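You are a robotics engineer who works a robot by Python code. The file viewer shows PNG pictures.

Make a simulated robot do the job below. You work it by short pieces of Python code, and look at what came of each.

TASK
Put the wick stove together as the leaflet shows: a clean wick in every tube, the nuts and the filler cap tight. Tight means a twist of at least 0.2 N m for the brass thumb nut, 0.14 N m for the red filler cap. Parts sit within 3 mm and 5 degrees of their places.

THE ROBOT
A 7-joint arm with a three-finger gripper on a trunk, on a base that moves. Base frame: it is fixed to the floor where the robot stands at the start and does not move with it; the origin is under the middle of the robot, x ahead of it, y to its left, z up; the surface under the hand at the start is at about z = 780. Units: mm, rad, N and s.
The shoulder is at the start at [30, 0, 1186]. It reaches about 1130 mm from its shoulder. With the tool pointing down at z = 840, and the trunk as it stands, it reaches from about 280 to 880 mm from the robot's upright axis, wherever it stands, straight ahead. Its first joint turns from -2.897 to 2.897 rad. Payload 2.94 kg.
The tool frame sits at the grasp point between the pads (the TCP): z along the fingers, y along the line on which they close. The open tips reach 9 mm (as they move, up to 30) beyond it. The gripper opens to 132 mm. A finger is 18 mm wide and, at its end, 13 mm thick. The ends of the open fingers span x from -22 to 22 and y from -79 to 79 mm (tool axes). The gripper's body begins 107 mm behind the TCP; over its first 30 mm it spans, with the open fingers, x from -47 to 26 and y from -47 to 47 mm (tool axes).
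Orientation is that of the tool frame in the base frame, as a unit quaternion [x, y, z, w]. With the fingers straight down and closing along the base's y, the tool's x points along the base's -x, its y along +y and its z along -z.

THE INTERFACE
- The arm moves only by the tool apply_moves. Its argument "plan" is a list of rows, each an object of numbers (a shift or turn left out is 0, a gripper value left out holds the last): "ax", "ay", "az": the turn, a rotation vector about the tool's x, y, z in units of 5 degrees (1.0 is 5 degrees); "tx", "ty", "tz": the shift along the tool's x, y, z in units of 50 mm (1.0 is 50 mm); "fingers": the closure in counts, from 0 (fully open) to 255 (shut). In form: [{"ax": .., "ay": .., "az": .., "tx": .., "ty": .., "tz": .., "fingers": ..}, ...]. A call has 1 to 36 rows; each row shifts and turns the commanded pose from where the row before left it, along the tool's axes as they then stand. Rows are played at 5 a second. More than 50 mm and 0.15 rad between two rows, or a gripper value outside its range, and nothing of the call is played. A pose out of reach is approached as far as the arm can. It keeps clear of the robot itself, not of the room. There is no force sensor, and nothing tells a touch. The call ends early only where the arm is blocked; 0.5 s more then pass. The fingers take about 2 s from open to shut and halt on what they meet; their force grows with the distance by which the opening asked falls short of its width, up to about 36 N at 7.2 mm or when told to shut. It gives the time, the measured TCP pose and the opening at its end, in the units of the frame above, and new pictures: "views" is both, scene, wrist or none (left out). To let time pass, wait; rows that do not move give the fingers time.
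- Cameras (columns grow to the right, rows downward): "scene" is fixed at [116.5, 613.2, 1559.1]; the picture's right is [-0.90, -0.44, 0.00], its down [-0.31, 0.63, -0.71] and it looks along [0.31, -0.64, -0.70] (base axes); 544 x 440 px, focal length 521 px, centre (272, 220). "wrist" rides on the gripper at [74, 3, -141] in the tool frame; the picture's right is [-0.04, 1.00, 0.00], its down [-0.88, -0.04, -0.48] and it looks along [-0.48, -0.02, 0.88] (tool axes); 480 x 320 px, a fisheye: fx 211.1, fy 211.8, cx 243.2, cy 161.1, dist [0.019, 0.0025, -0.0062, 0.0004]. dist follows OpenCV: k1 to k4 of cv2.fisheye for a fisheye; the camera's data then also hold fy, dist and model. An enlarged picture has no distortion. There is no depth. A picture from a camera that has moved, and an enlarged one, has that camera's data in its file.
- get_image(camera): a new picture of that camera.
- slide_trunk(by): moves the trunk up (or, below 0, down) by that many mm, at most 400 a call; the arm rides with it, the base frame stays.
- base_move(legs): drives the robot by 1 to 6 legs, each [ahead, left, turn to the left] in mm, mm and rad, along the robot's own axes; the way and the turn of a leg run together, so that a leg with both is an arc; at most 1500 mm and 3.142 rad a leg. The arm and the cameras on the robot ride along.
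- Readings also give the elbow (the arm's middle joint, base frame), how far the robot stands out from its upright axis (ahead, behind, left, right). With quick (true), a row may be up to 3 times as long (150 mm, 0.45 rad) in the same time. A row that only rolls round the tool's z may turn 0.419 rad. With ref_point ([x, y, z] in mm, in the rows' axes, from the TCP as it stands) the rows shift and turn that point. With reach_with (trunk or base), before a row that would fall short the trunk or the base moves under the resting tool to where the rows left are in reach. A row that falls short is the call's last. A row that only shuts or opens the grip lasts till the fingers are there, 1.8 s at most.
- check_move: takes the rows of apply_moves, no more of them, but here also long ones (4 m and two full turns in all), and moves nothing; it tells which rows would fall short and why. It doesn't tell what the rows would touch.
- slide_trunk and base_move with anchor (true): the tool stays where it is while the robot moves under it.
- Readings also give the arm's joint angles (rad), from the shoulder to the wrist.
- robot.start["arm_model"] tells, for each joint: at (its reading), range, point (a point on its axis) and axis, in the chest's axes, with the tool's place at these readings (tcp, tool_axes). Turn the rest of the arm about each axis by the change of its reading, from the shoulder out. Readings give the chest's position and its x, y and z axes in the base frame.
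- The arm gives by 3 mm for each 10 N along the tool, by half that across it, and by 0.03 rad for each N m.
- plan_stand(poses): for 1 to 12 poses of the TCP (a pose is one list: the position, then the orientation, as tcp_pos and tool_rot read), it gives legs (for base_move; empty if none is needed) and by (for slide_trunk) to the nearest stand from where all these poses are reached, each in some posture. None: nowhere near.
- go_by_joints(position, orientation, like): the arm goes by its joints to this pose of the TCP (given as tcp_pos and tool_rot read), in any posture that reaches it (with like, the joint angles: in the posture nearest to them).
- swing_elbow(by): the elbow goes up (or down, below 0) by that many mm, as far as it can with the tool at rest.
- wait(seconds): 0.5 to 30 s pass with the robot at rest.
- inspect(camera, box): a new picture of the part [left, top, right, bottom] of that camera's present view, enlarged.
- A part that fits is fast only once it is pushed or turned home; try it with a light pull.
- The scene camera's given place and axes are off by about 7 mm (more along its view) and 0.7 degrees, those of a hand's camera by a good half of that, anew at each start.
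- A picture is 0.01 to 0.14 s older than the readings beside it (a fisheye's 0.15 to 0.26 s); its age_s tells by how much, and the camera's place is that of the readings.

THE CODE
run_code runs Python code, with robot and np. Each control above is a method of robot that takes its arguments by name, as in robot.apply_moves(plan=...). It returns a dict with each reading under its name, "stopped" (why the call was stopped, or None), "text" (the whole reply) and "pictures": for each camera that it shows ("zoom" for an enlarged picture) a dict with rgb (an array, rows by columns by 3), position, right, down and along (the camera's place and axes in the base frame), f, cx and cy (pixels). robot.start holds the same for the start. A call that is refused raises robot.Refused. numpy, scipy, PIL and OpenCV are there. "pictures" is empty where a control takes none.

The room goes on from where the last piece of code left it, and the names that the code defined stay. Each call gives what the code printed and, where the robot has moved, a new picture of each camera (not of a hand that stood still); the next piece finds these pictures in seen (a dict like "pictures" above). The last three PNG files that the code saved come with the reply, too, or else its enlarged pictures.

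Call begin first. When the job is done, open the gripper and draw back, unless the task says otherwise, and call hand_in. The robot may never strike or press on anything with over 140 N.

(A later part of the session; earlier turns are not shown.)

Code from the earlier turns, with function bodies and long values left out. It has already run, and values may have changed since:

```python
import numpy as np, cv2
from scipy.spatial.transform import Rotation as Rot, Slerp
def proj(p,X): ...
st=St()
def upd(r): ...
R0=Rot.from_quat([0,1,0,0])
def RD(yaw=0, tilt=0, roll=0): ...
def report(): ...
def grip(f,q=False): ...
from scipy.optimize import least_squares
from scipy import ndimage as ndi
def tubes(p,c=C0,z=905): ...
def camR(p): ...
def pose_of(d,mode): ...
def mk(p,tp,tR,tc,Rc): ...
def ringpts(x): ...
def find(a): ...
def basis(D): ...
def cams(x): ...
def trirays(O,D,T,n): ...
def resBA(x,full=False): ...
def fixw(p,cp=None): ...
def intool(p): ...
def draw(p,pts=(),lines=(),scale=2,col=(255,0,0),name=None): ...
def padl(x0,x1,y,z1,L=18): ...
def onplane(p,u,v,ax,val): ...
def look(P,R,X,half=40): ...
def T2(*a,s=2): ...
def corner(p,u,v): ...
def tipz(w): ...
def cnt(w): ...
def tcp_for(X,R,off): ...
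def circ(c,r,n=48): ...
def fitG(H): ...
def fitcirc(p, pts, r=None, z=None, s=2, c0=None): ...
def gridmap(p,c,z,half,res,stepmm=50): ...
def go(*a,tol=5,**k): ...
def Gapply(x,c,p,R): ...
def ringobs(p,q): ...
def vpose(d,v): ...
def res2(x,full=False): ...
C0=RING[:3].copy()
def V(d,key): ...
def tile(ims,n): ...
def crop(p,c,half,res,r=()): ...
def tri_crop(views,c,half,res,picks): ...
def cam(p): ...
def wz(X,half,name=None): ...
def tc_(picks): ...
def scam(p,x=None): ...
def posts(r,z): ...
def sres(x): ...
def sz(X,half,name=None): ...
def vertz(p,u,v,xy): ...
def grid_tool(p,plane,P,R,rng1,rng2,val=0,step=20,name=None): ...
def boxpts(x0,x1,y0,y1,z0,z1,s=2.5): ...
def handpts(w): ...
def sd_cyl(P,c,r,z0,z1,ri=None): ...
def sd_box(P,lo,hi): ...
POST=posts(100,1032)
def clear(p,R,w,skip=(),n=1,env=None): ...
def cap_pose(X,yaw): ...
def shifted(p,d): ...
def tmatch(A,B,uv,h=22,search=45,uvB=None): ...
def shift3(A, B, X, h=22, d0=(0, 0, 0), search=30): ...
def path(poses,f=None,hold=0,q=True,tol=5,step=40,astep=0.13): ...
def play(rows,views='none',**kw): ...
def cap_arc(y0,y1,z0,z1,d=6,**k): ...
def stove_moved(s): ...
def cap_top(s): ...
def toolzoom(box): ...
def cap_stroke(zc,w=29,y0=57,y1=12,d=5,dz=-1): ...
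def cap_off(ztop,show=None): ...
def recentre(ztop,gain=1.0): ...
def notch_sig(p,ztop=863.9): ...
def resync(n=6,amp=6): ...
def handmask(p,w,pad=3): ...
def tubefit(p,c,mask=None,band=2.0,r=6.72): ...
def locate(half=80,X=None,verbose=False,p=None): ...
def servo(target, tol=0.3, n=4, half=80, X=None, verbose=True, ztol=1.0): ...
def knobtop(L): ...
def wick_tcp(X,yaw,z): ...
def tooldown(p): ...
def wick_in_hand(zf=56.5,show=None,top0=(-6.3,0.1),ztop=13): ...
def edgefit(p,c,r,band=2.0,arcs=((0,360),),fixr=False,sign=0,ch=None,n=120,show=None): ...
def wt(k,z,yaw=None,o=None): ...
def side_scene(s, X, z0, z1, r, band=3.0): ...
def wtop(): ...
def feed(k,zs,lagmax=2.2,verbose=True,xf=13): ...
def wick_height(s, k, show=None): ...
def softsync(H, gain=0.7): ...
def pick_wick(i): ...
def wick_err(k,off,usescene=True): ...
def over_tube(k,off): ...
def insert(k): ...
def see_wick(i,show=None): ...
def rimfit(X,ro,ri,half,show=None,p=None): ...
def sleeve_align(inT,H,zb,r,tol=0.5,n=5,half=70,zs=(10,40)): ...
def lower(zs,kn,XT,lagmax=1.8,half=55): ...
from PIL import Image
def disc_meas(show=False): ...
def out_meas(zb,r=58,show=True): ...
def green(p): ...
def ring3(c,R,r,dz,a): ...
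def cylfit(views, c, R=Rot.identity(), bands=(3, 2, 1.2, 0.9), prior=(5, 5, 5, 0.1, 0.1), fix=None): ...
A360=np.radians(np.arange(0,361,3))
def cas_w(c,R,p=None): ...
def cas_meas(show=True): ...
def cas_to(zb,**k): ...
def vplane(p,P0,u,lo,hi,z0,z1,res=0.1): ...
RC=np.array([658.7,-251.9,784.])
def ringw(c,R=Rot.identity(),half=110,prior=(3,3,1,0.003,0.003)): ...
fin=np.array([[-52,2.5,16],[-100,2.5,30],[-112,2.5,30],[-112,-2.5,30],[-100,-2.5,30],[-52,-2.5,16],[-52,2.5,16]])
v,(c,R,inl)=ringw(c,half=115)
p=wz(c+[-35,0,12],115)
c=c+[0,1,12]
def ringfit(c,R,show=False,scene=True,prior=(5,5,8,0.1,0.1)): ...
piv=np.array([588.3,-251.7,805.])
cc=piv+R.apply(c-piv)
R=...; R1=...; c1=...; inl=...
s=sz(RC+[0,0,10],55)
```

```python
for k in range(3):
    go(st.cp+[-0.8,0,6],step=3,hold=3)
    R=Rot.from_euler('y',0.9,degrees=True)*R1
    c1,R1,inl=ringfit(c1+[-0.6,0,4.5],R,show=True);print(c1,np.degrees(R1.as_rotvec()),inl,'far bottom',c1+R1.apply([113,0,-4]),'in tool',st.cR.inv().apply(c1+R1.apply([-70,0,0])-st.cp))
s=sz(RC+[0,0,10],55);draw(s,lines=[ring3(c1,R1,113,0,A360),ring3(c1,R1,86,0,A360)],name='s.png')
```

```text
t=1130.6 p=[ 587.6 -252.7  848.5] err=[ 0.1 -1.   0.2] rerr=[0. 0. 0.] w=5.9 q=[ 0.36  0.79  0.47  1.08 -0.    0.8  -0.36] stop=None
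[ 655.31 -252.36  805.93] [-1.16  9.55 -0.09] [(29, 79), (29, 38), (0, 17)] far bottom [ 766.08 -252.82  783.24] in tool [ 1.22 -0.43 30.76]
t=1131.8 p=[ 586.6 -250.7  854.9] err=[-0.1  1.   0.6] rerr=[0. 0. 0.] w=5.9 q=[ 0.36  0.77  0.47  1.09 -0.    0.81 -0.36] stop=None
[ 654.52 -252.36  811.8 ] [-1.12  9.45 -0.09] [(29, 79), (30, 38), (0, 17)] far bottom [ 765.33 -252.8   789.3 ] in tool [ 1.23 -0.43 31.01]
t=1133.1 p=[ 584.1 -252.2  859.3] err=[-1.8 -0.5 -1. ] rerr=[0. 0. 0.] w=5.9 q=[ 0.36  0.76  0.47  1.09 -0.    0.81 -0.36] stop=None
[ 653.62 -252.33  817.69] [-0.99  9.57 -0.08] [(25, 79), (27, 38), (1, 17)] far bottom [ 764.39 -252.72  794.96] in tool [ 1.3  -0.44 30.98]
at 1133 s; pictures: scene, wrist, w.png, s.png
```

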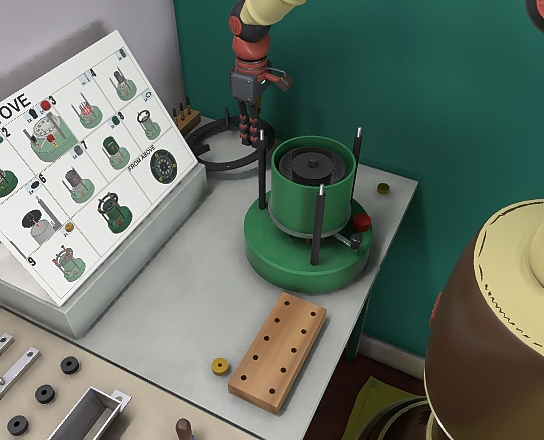

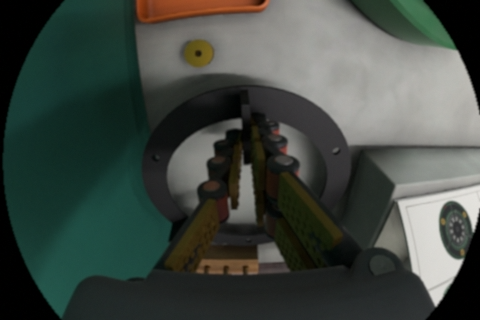

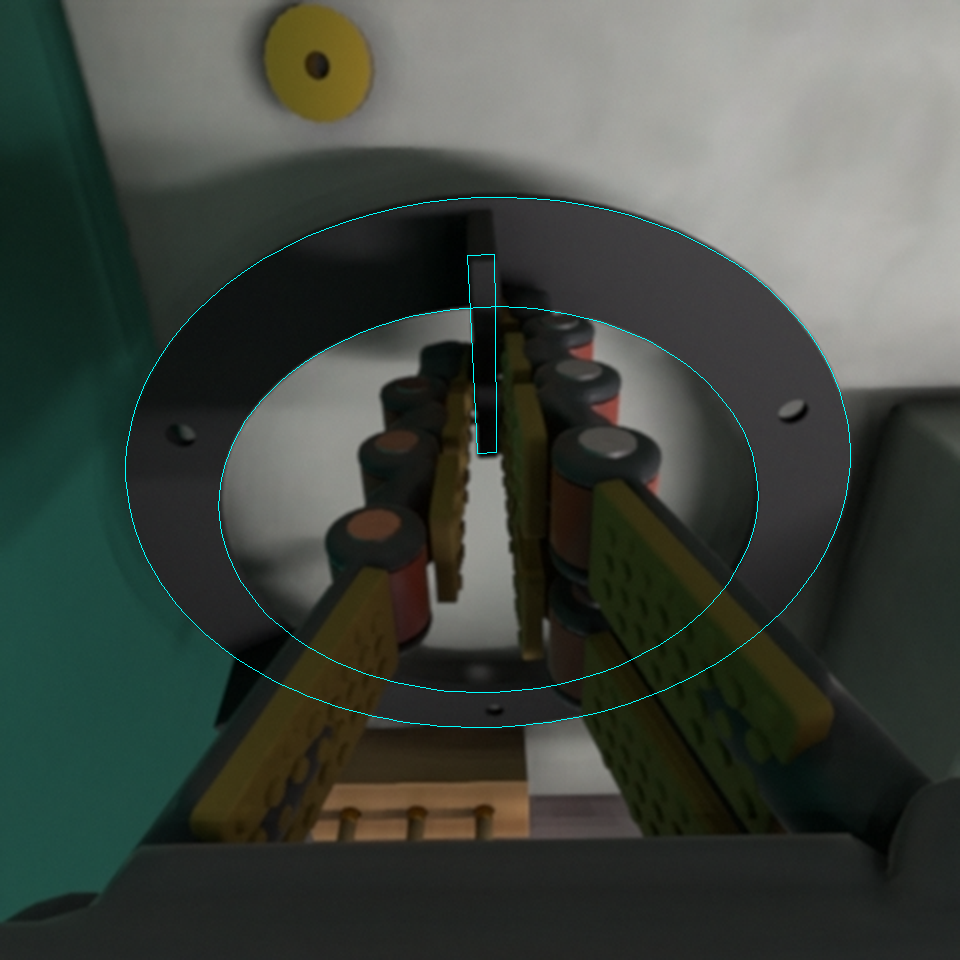

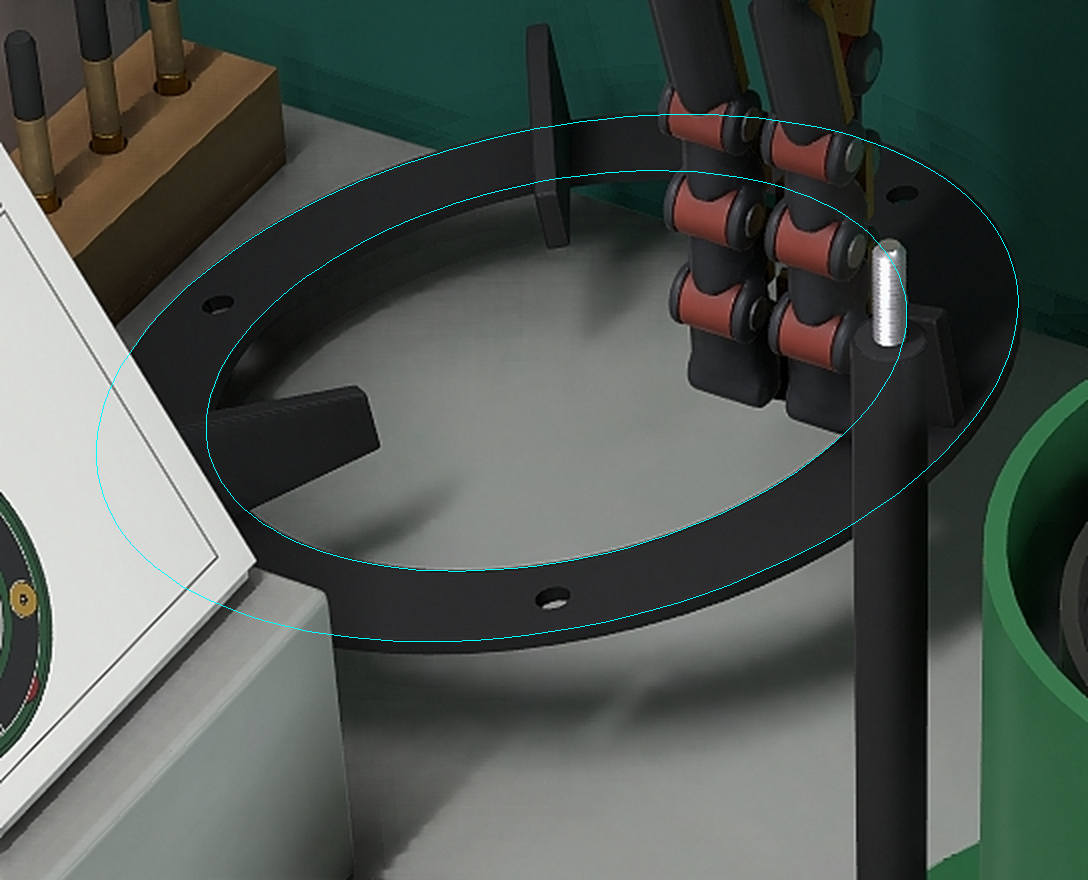

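```python
def ring_in(): return st.cR.inv().apply(c1-st.cp),np.degrees((st.cR.inv()*R1*R0).as_rotvec())
print(ring_in())
upd(robot.wait(seconds=10))
c1,R1,inl=ringfit(c1,R1);print('after wait',ring_in(),inl)
p0=st.cp.copy()
path([(p0+[0,0,25],st.cR),(p0,st.cR)]*3,step=30,hold=4)
c1,R1,inl=ringfit(c1,R1,show=True);print('after bounce',ring_in(),inl);report()
```

```text
(array([-67.72,  -0.63,  42.61]), array([0.99, 9.57, 0.08]))
after wait (array([-67.78,  -0.6 ,  42.86]), array([1.03, 9.56, 0.08])) [(26, 79), (25, 38), (0, 17)]
after bounce (array([-67.64,  -0.65,  42.99]), array([0.96, 9.45, 0.08])) [(31, 79), (23, 38), (0, 17)]
t=1145.2 p=[ 584.5 -252.2  859. ] err=[-1.4 -0.5 -1.3] rerr=[0. 0. 0.] w=5.9 q=[ 0.36  0.76  0.47  1.09 -0.    0.81 -0.36] stop=None
at 1145 s; pictures: scene, wrist, w.png
```

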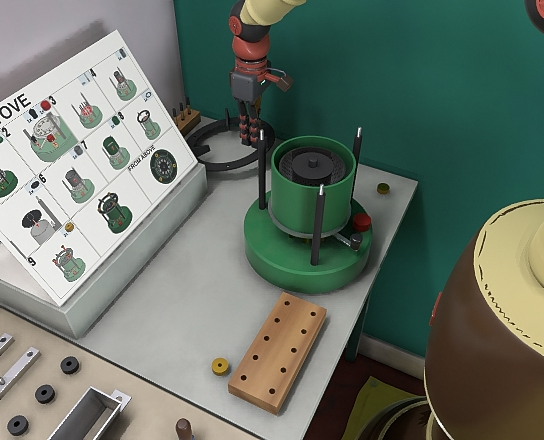

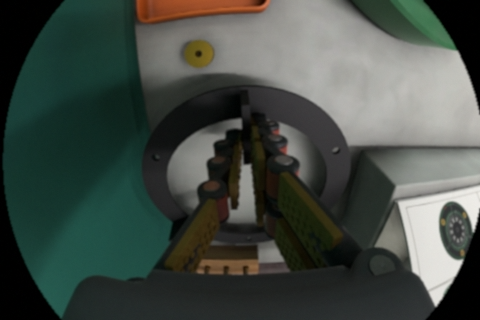

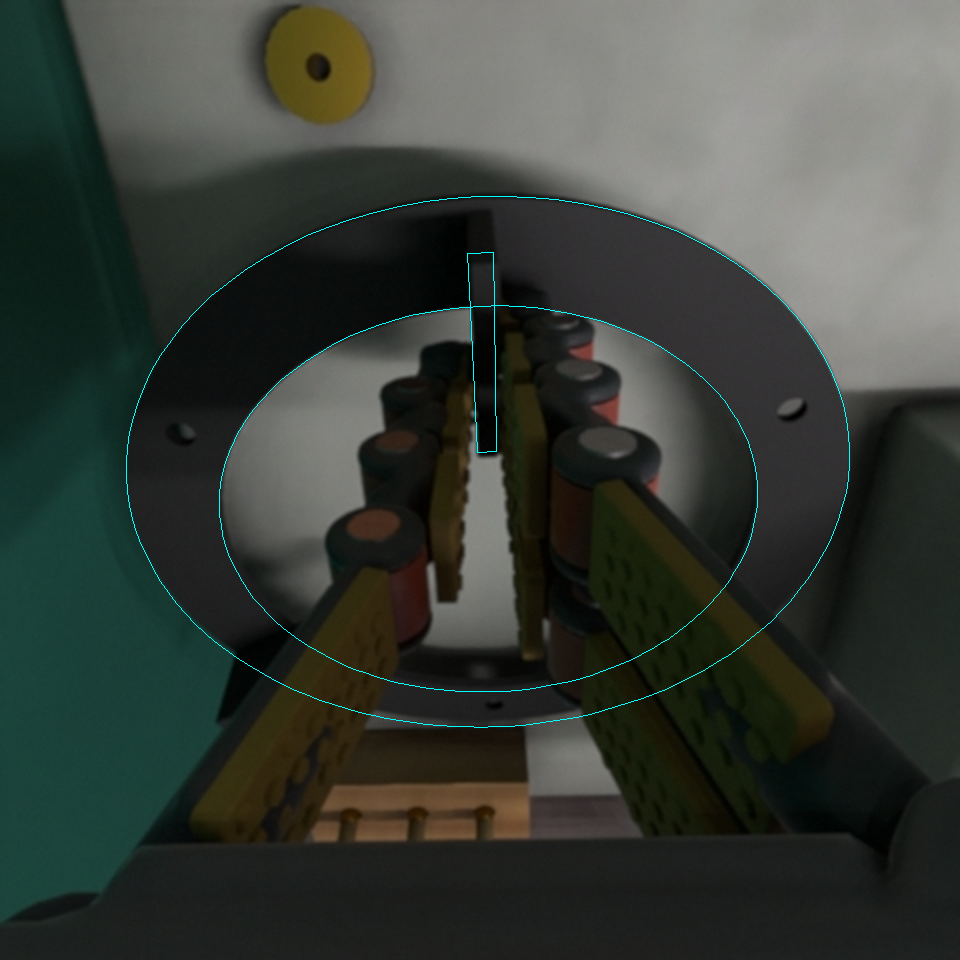

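```python
inR=st.cR.inv().apply(c1-st.cp);RinR=st.cR.inv()*R1
Rl=R1.inv()*st.cR
go(st.cp,Rl,astep=0.03,hold=2,q=True)
p0=st.cp.copy();path([(p0+[0,0,20],st.cR),(p0,st.cR)]*2,step=30,hold=4)
def ring_now(show=False):
    global c1,R1
    c1,R1,inl=ringfit(st.cp+st.cR.apply(inR),st.cR*RinR,show=show);print('ring',c1,np.degrees(R1.as_rotvec()),'in tool',ring_in(),inl)
ring_now()
def ring_to(c,R=None,**k):
    R=st.cR if R is None else R
    return go(np.array(c,float)-R.apply(inR),R,**k)
ring_to([640,-246,850],step=10,q=True)
ring_to([600,-240,1075],step=14,hold=3)
ring_now(True)
```

```text
ring [ 659.54 -251.17  829.05] [ 0.02 -0.19 -0.  ] in tool (array([-67.5 ,  -0.18,  42.93]), array([0.94, 9.26, 0.08])) [(26, 79), (24, 38), (2, 17)]
t=1153.8 p=[ 526.2 -239.7 1106. ] err=[-0.02  0.37 -0.3 ] rerr=[-0.04 -0.06  0.03] w=5.9 q=[ 0.41  0.26  0.45  1.4   0.1   0.89 -0.47] stop=None
ring [ 599.81 -239.8  1073.54] [-0.34  1.43  0.  ] in tool (array([-67.21,  -0.48,  44.4 ]), array([ 1.3 , 10.88,  0.06])) [(28, 79), (25, 38), (1, 17)]
at 1154 s; pictures: scene, wrist, w.png
```

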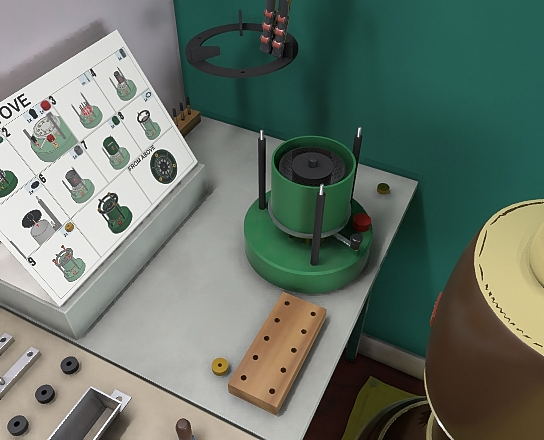

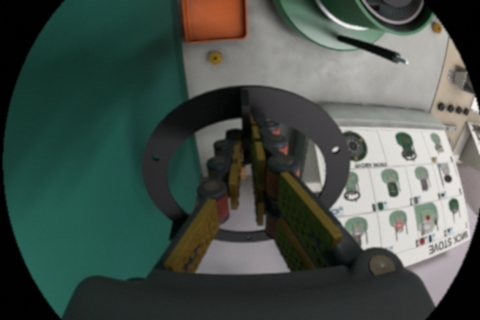

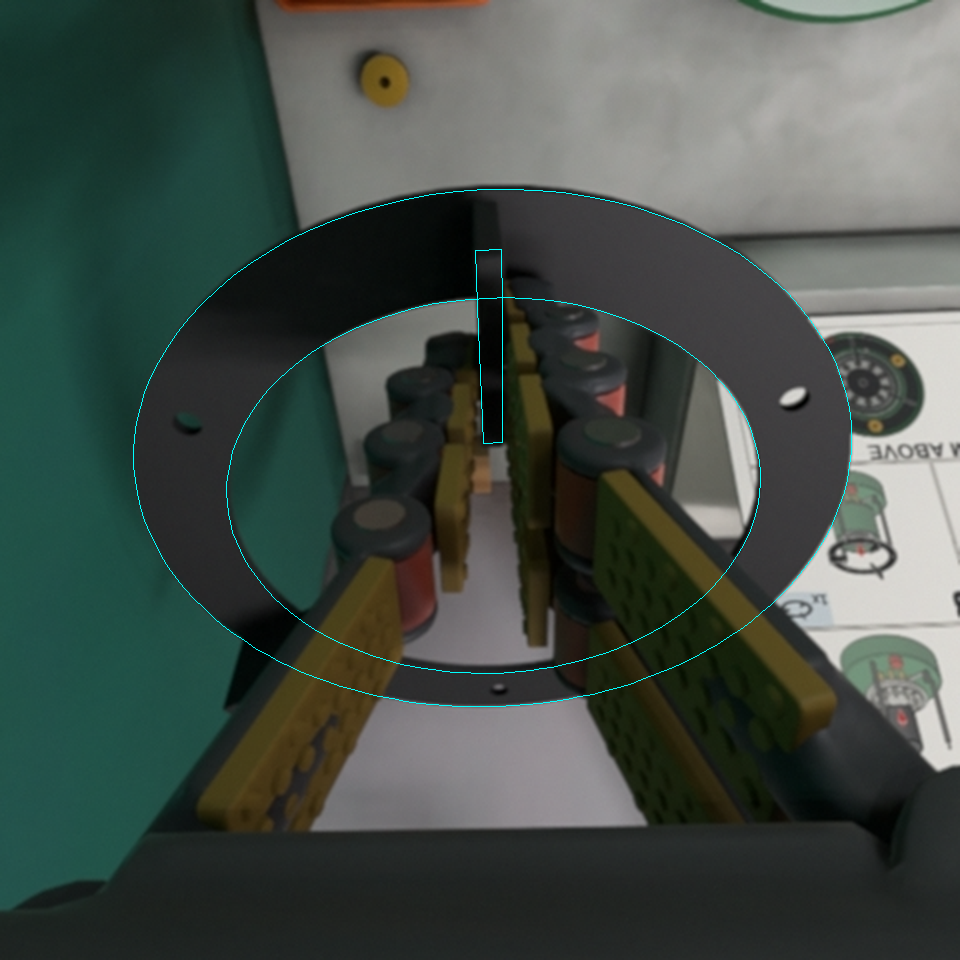

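```python
FB=[228,218,268,258]
def farz(): return toolzoom(FB)
def hole_px(p):
    g=ndi.gaussian_filter(p['rgb'].astype(float).mean(2),2);return g
z0=farz();upd(robot.wait(seconds=3));z1=farz()
def smooth_to(p,R=None,vmax=12,acc=2.0,hold=3):
    R=st.cR if R is None else R;p0,Ra=st.cp.copy(),st.cR;p=np.array(p,float);D=np.linalg.norm(p-p0);ang=np.degrees((R*Ra.inv()).magnitude())
    n=int(max(3,np.ceil(1.57*D/vmax),np.ceil(np.pi*np.sqrt(D/2/acc)),np.ceil(1.57*ang/3)));rv=(R*Ra.inv()).as_rotvec()
    u=(1-np.cos(np.pi*np.arange(1,n+1)/n))/2
    return path([(p0+(p-p0)*k,Rot.from_rotvec(rv*k)*Ra) for k in u],hold=hold)
smooth_to(np.array([560,-215,1075])-st.cR.apply(inR));z2=farz()
ring_now()
tile([Image.fromarray(np.clip(255*(z['rgb']/255.)**0.6,0,255).astype(np.uint8)) for z in (z0,z1,z2)],3).save('h.png')
```

```text
ring [ 559.8  -214.58 1073.52] [-0.28  1.33  0.  ] in tool (array([-67.19,  -0.25,  44.42]), array([ 1.24, 10.78,  0.06])) [(25, 79), (25, 38), (1, 17)]
at 1160 s; pictures: scene, wrist, h.png
```

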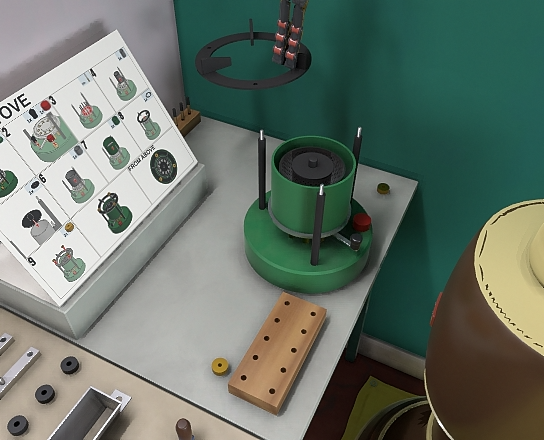

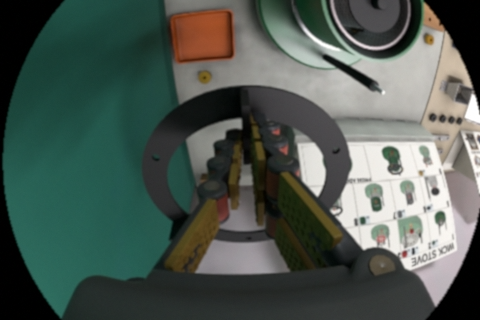

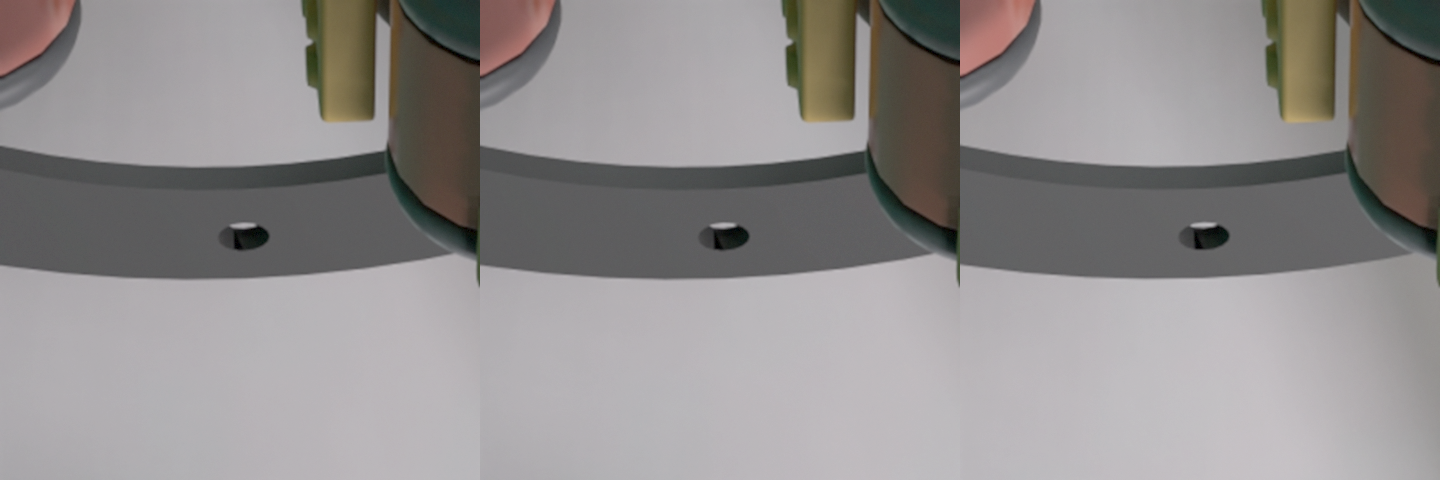

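```python
inR=st.cR.inv().apply(c1-st.cp);RinR=st.cR.inv()*R1;Rl=R1.inv()*st.cR
sStud=[sz([*P[:2],1022],9) for P in POST]
smooth_to(np.array([*C0[:2],1075])-Rl.apply(inR),Rl);z3=farz();report()
smooth_to(np.array([*C0[:2],1056])-Rl.apply(inR),Rl)
ring_now(True)
s=sz([*C0[:2],1040],75)
HB=np.array([[100*np.cos(a),100*np.sin(a),0] for a in np.radians([0,120,240])])
draw(s,lines=[ring3(c1,R1,113,0,A360),ring3(c1,R1,86,0,A360)]+[circ(c1+R1.apply(h),4) for h in HB],name='s.png')
tile([draw(q,lines=[circ([*P[:2],1032],2),circ([*P[:2],1012],7),circ([*P[:2],1012],3)],scale=0.9) for q,P in zip(sStud,POST)],3).save('h.png');print(POST)
```

```text
t=1167.7 p=[ 290.3  -59.4 1104.2] err=[ 1.91  0.64 -1.87] rerr=[-0.31  0.11 -0.09] w=5.9 q=[ 0.2  -0.42  0.57  2.12  0.08  0.68 -0.26] stop=None
ring [ 362.8   -59.83 1055.68] [-0.26  0.17  0.  ] in tool (array([-67.23,  -0.69,  44.75]), array([ 1.5 , 10.95,  0.04])) [(33, 79), (25, 38), (0, 17)]
[[ 462.7   -59.58 1032.  ]
 [ 312.86   27.29 1032.  ]
 [ 312.55 -145.91 1032.  ]]
at 1170 s; pictures: scene, wrist, w.png, s.png, h.png
```

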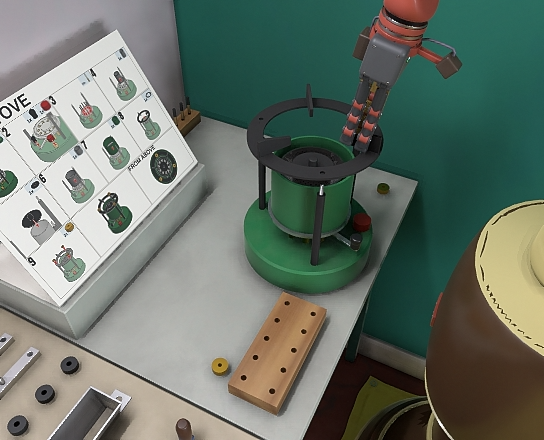

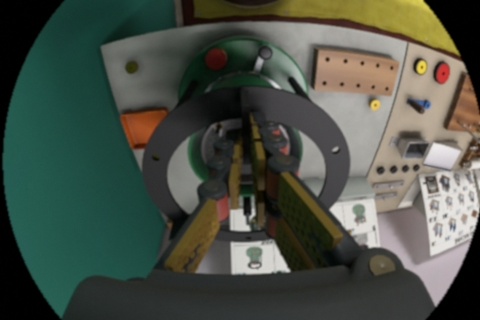

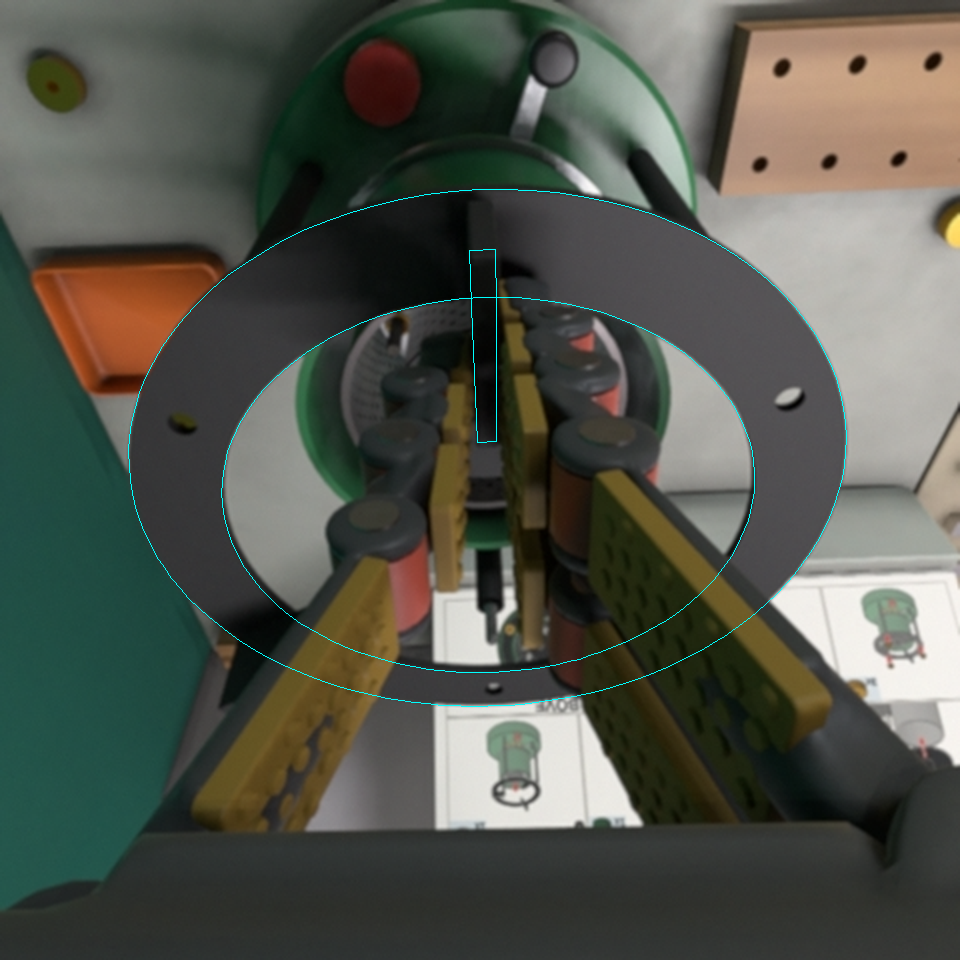

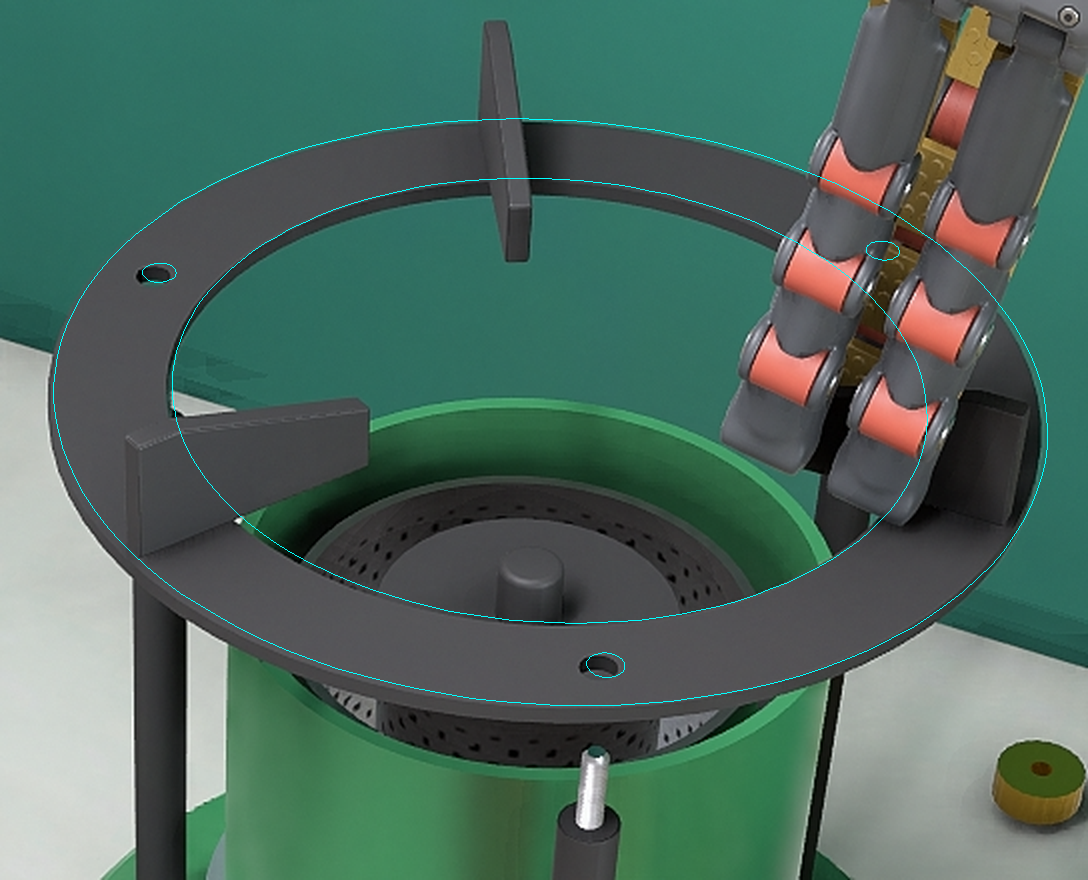

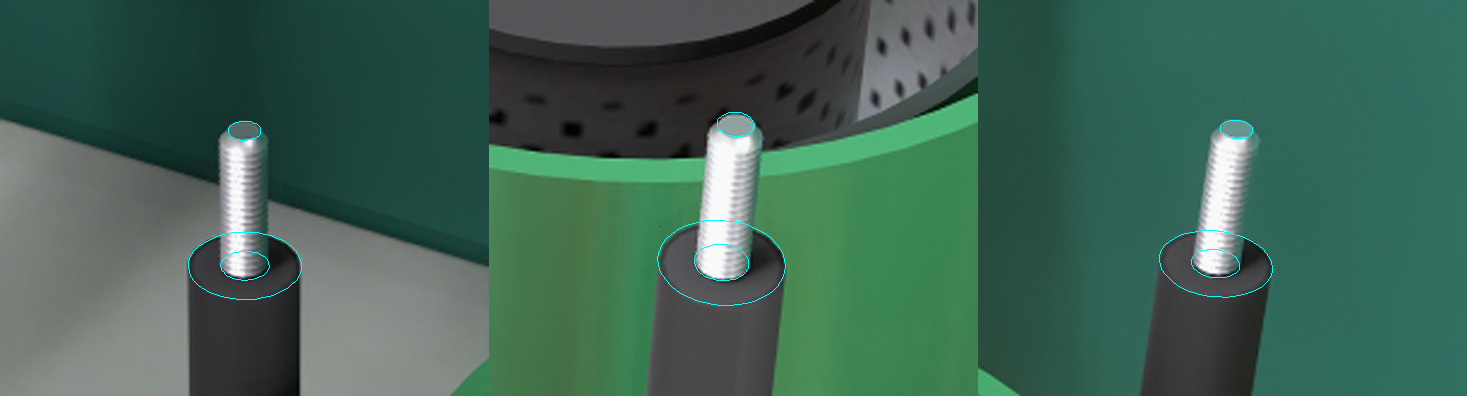

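```python
def posefit(views,c,R,bands=(2,1.3,0.9,0.7),prior=(3,3,3,0.03,0.03,0.03),camprior=0.7,stepd=3):
    # views: (pic, feats, free_cam); feats: (centre, r, arcs, on_body, weight)
    c=np.array(c,float);c0=c.copy();R0_=R;dc=np.zeros(3)
    def pts(ft,a,c,R):
        P=np.array(ft[0],float)+np.stack([ft[1]*np.cos(a),ft[1]*np.sin(a),0*a],1);return c+R.apply(P) if ft[3] else P
    for band in bands:
        ob=[]
        for p,feats,fc in views:
            H,W=p['rgb'].shape[:2];img=255*(p['rgb'].astype(np.float32)/255)**0.8;m=p.get('mask');o=dc*fc
            for ft in feats:
                a=np.radians(np.concatenate([np.arange(a0,a1+1e-6,stepd if ft[1]>10 else 12) for a0,a1 in ft[2]]))
                P=pts(ft,a,c,R)-o;uv=proj(p,P);t=proj(p,pts(ft,a+1e-3,c,R)-o)-uv;t/=np.linalg.norm(t,axis=1)[:,None];nn=np.stack([t[:,1],-t[:,0]],1)
                ppm=p['f']/((P-p['position'])@p['along']);b=band if ft[1]>10 else min(band,1.2);us=np.arange(-b,b+1e-6,0.04)
                S=(uv[:,None,:]+nn[:,None,:]*us[None,:,None]*ppm[:,None,None]).astype(np.float32)
                ok=((S[...,0]>2)&(S[...,0]<W-2)&(S[...,1]>2)&(S[...,1]<H-2)).all(1)
                if m is not None: ok&=~cv2.remap(m.astype(np.uint8),S[...,0],S[...,1],cv2.INTER_NEAREST).any(1)
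                im=cv2.remap(img,S[...,0]-.5,S[...,1]-.5,cv2.INTER_CUBIC)
                g=np.linalg.norm(ndi.gaussian_filter1d(im,3,axis=1,order=1,mode='nearest'),axis=2);k=g.argmax(1);ok&=(k>1)&(k<len(us)-2)
                ob.append((p,ft,a[ok],S[np.arange(len(a)),k][ok],nn[ok],ppm[ok],fc,len(a)))
        def parts(x):
            Rr=Rot.from_rotvec(x[3:6])*R
            return [((proj(p,pts(ft,a,c+x[:3],Rr)-(dc+x[6:])*fc)-E)*nn).sum(1)/ppm if len(a) else np.zeros(0) for p,ft,a,E,nn,ppm,fc,_ in ob]
        def f(x):
            return np.r_[np.concatenate([e*o[1][4] for e,o in zip(parts(x),ob)]),0.2*(c+x[:3]-c0)/np.array(prior[:3]),0.2*((Rot.from_rotvec(x[3:6])*R*R0_.inv()).as_rotvec())/np.array(prior[3:]),0.2*(dc+x[6:])/camprior]
        xs=[1,1,1,.01,.01,.01,1,1,1]
        s=least_squares(f,np.zeros(9),x_scale=xs,loss='soft_l1',f_scale=0.25);s=least_squares(f,s.x,x_scale=xs,loss='cauchy',f_scale=0.15)
        inl=[(int((np.abs(e)<0.25).sum()),o[-1],round(float(np.median(e)),2) if len(e) else None) for e,o in zip(parts(s.x),ob)]
        c=c+s.x[:3];R=Rot.from_rotvec(s.x[3:6])*R;dc=dc+s.x[6:]
    return c,R,dc,inl
Z0=[0,0,0];Z4=[0,0,-4]
FS=[(Z0,113,((-70,-62),(-52,10),(200,215)),1,1),(Z4,113,((30,50),(70,100),(125,190)),1,1),(Z0,86,((20,45),(75,165)),1,1),(Z4,86,((-110,-70),(-50,5)),1,1)]
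FH=lambda k:[(HB[k],4,((0,348),),1,1)]
FW=[(Z0,113,((75,165),(195,285),(-25,25)),1,0.5),(Z0,86,((110,165),(195,250)),1,0.5),(Z4,86,((-25,25),),1,0.5),([362.26,-59.59,1000],73,((40,130),(230,320),(-6,6)),0,1),([363.6,-59.1,987],58,((40,130),(230,320),(-6,6)),0,1)]
def ring_full(show=True):
    global c1,R1
    c=st.cp+st.cR.apply(inR);R=st.cR*RinR
    s=sz([*C0[:2],c[2]],75);sh=[sz(c+R.apply(HB[k]),10) for k in (0,1)]
    vs=[(s,FS,0),(sh[0],FH(0),0),(sh[1],FH(1),0)]
    p=wz(c-[35,0,0],118);p['mask']=handmask(p,st.w,3);ph=[wz(c+R.apply(HB[k]),14) for k in range(3)]
    vw=[(p,FW,1)]+[(ph[k],FH(k),1) for k in range(3)]
    for nm,v in (('scene',vs),('wrist',vw),('both',vs+vw)):
        c1,R1,dc,inl=posefit(v,c,R);E=c1+R1.apply(HB+Z4)-POST
        print(nm,'c',c1,'rot',np.degrees(R1.as_rotvec()),'dc',dc,'\n   holes-studs',np.round(E,2).tolist(),'\n   ',inl)
    if show:
        ims=[draw(q,lines=[ring3(c1+R1.apply(HB[k]),R1,4,0,A360),circ(POST[k],2)],scale=0.7) for k,q in enumerate(sh)]
        ims+=[draw(q,lines=[ring3(c1+R1.apply(HB[k])-dc,R1,4,0,A360),circ(POST[k]-dc,2)],scale=0.7) for k,q in enumerate(ph)]
        ims=[Image.fromarray(np.clip(255*(np.array(i.resize((340,300)))/255.)**0.6,0,255).astype(np.uint8)) for i in ims];tile(ims,3).save('h.png')
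        draw(s,lines=[ring3(c1,R1,113,0,A360),ring3(c1,R1,86,0,A360)],name='s.png')
    return E
E=ring_full()
```

```text
scene c [ 364.    -59.2  1054.94] rot [-0.35  0.38 -0.05] dc [0. 0. 0.] 
   holes-studs [[1.27, 0.27, 18.28], [1.19, 0.13, 18.75], [1.35, 0.13, 19.8]] 
    [(30, 30, -0.05), (39, 40, -0.02), (35, 40, -0.0), (32, 33, 0.02), (27, 30, 0.06), (28, 30, 0.1)]
wrist c [ 363.18  -59.12 1055.3 ] rot [-0.36  0.33 -0.15] dc [ 0.54  0.72 -0.68] 
   holes-studs [[0.45, 0.16, 18.72], [0.53, 0.29, 19.05], [0.38, 0.29, 20.14]] 
    [(23, 79, -0.14), (27, 38, 0.06), (0, 17, 0.49), (27, 67, -0.05), (7, 67, 0.26), (25, 30, -0.02), (30, 30, 0.1), (30, 30, 0.09)]
both c [ 363.99  -59.19 1054.94] rot [-0.33  0.37 -0.11] dc [ 1.29  0.66 -1.  ] 
   holes-studs [[1.25, 0.17, 18.3], [1.26, 0.18, 18.76], [1.25, 0.19, 19.77]] 
    [(29, 30, -0.05), (38, 40, -0.02), (35, 40, 0.0), (32, 33, 0.03), (27, 30, 0.05), (27, 30, 0.1), (25, 79, -0.09), (28, 38, 0.1), (1, 17, 0.51), (18, 67, -0.2), (11, 67, 0.05), (26, 30, 0.02), (30, 30, 0.11), (30, 30, 0.09)]
at 1170 s; pictures: h.png, s.png
```

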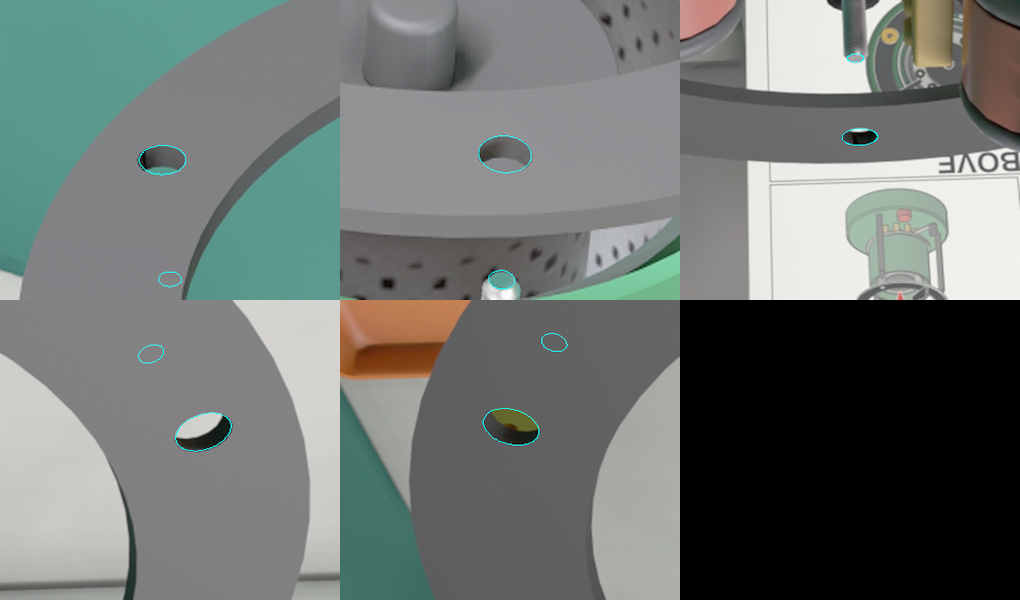

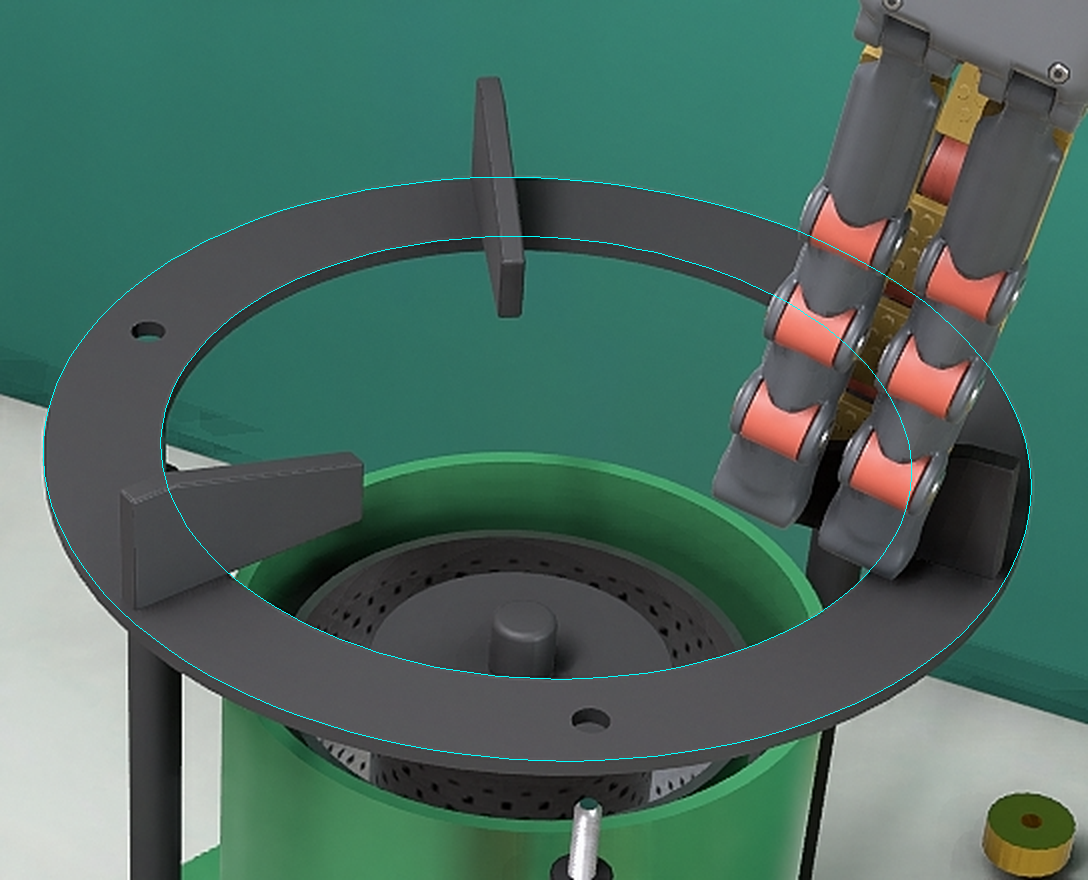

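```python
def ring_step(zgap,gain=0.85,rot=True,show=True):
    # zgap: wanted height of the ring's underside over the stud tips
    global inR,RinR,E
    Rn=st.cR
    if rot:
        rv=R1.as_rotvec();Rn=Rot.from_rotvec(-gain*np.array([rv[0],rv[1],0.5*(rv[2]+0.0017)]))*st.cR
    cc=st.cp+st.cR.apply(inR);e=E.mean(0)
    cn=cc+[-gain*e[0],-gain*e[1],zgap-e[2]]
    smooth_to(cn-Rn.apply(inR),Rn,vmax=5,acc=1.5)
    E=ring_full(show)
ring_step(3.0)
```

```text
scene c [ 363.36  -59.54 1038.66] rot [-0.11  0.01 -0.03] dc [0. 0. 0.] 
   holes-studs [[0.65, -0.03, 2.65], [0.55, -0.21, 2.5], [0.76, -0.21, 2.84]] 
    [(30, 30, -0.01), (39, 40, -0.02), (36, 40, -0.0), (33, 33, 0.02), (27, 30, 0.07), (30, 30, 0.1)]
wrist c [ 363.05  -59.42 1039.12] rot [-0.06 -0.05 -0.13] dc [ 1.34  0.5  -1.02] 
   holes-studs [[0.35, -0.08, 3.21], [0.39, -0.01, 2.98], [0.31, -0.0, 3.17]] 
    [(25, 79, -0.08), (22, 38, 0.01), (0, 17, 0.5), (21, 67, -0.02), (13, 67, 0.15), (26, 30, -0.0), (30, 30, 0.1), (26, 30, 0.04)]
both c [ 363.28  -59.37 1038.79] rot [-0.08 -0.01 -0.1 ] dc [ 1.57  0.54 -1.34] 
   holes-studs [[0.58, 0.02, 2.8], [0.58, 0.02, 2.66], [0.58, 0.02, 2.91]] 
    [(29, 30, -0.02), (39, 40, -0.04), (37, 40, -0.01), (33, 33, 0.02), (27, 30, 0.06), (29, 30, 0.1), (25, 79, -0.03), (19, 38, 0.05), (1, 17, 0.36), (17, 67, -0.18), (12, 67, 0.05), (28, 30, 0.04), (30, 30, 0.1), (26, 30, -0.04)]
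at 1172 s; pictures: scene, wrist, h.png, s.png
```

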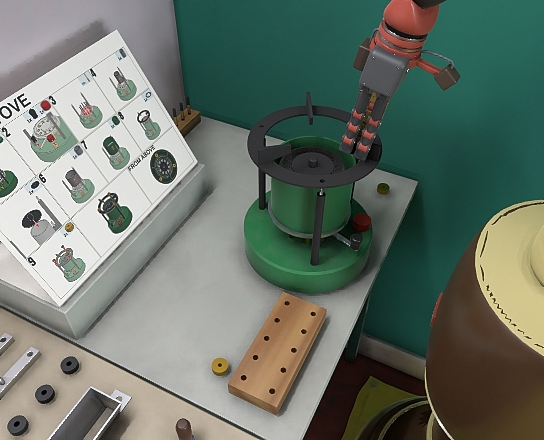

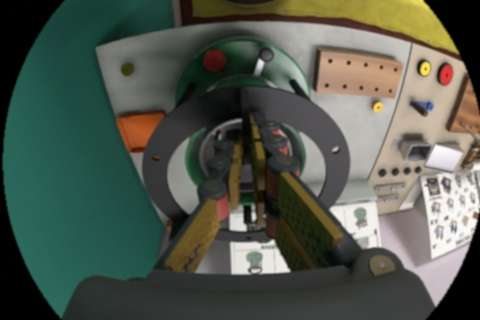

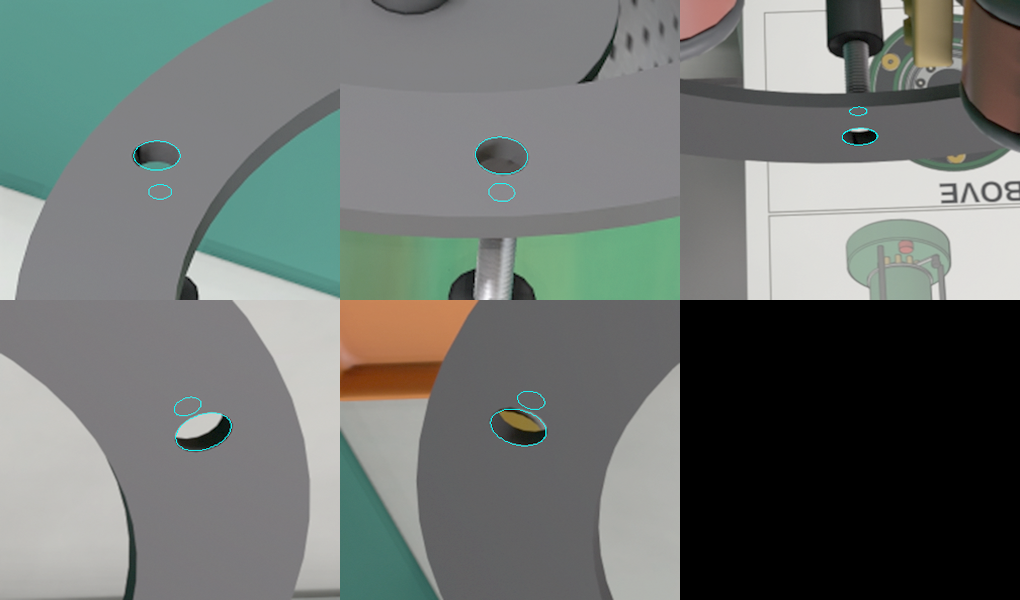

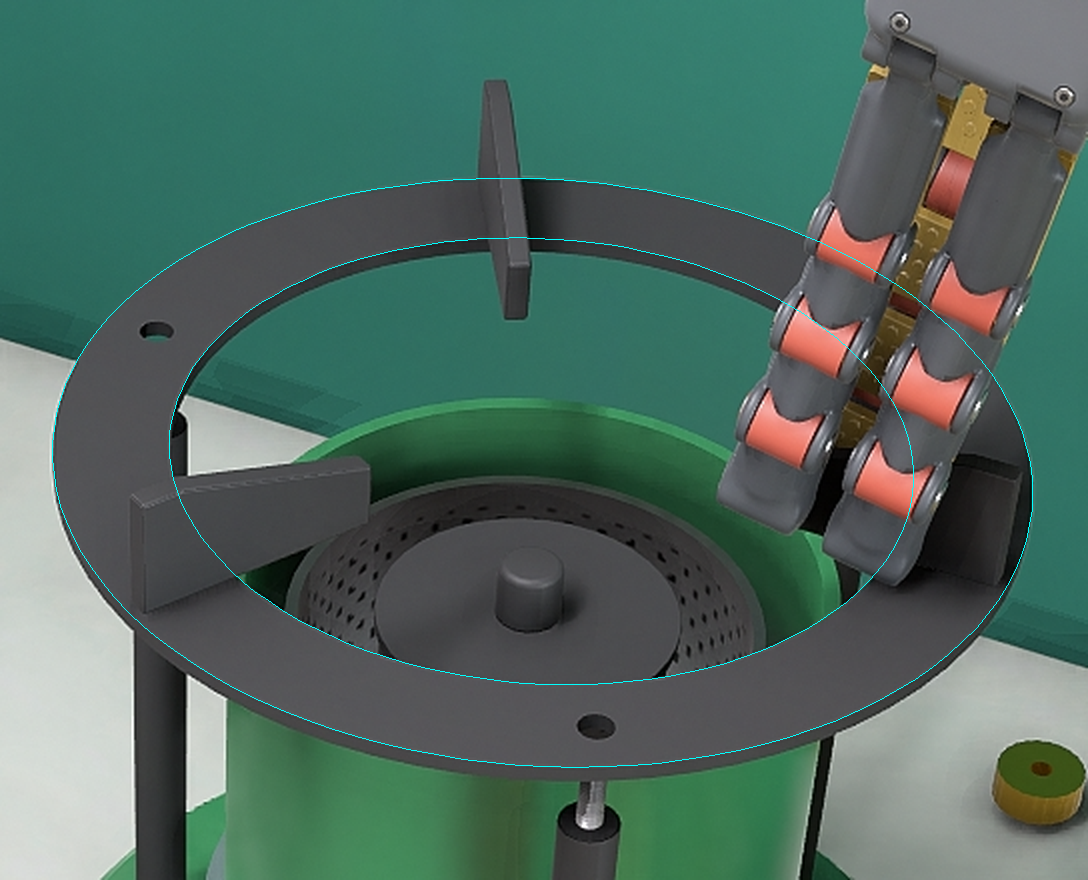

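```python
ring_step(-3.5,gain=0.8)
```

```text
scene c [ 362.32  -59.27 1032.35] rot [ 0.3  -0.02 -0.03] dc [0. 0. 0.] 
   holes-studs [[-0.38, 0.29, -3.61], [-0.5, 0.08, -3.22], [-0.27, 0.08, -4.13]] 
    [(30, 30, -0.03), (39, 40, -0.01), (34, 40, -0.02), (32, 33, 0.02), (29, 30, 0.08), (30, 30, 0.09)]
wrist c [ 361.91  -59.32 1032.97] rot [ 0.36  0.03 -0.15] dc [ 0.71  0.57 -0.78] 
   holes-studs [[-0.8, 0.02, -3.07], [-0.72, 0.15, -2.46], [-0.87, 0.15, -3.54]] 
    [(31, 79, -0.14), (20, 38, 0.02), (1, 17, 0.39), (23, 67, 0.01), (10, 67, 0.18), (29, 30, 0.03), (29, 30, 0.08), (30, 30, 0.1)]
both c [ 362.27  -59.2  1032.41] rot [ 0.32  0.01 -0.13] dc [ 1.    0.66 -1.28] 
   holes-studs [[-0.43, 0.18, -3.6], [-0.39, 0.24, -3.1], [-0.47, 0.25, -4.07]] 
    [(30, 30, -0.02), (39, 40, 0.02), (34, 40, -0.02), (32, 33, 0.06), (25, 30, 0.06), (23, 30, 0.08), (31, 79, -0.05), (20, 38, 0.03), (1, 17, 0.27), (18, 67, -0.15), (9, 67, 0.04), (29, 30, 0.03), (29, 30, 0.1), (28, 30, 0.06)]
at 1174 s; pictures: scene, wrist, h.png, s.png
```

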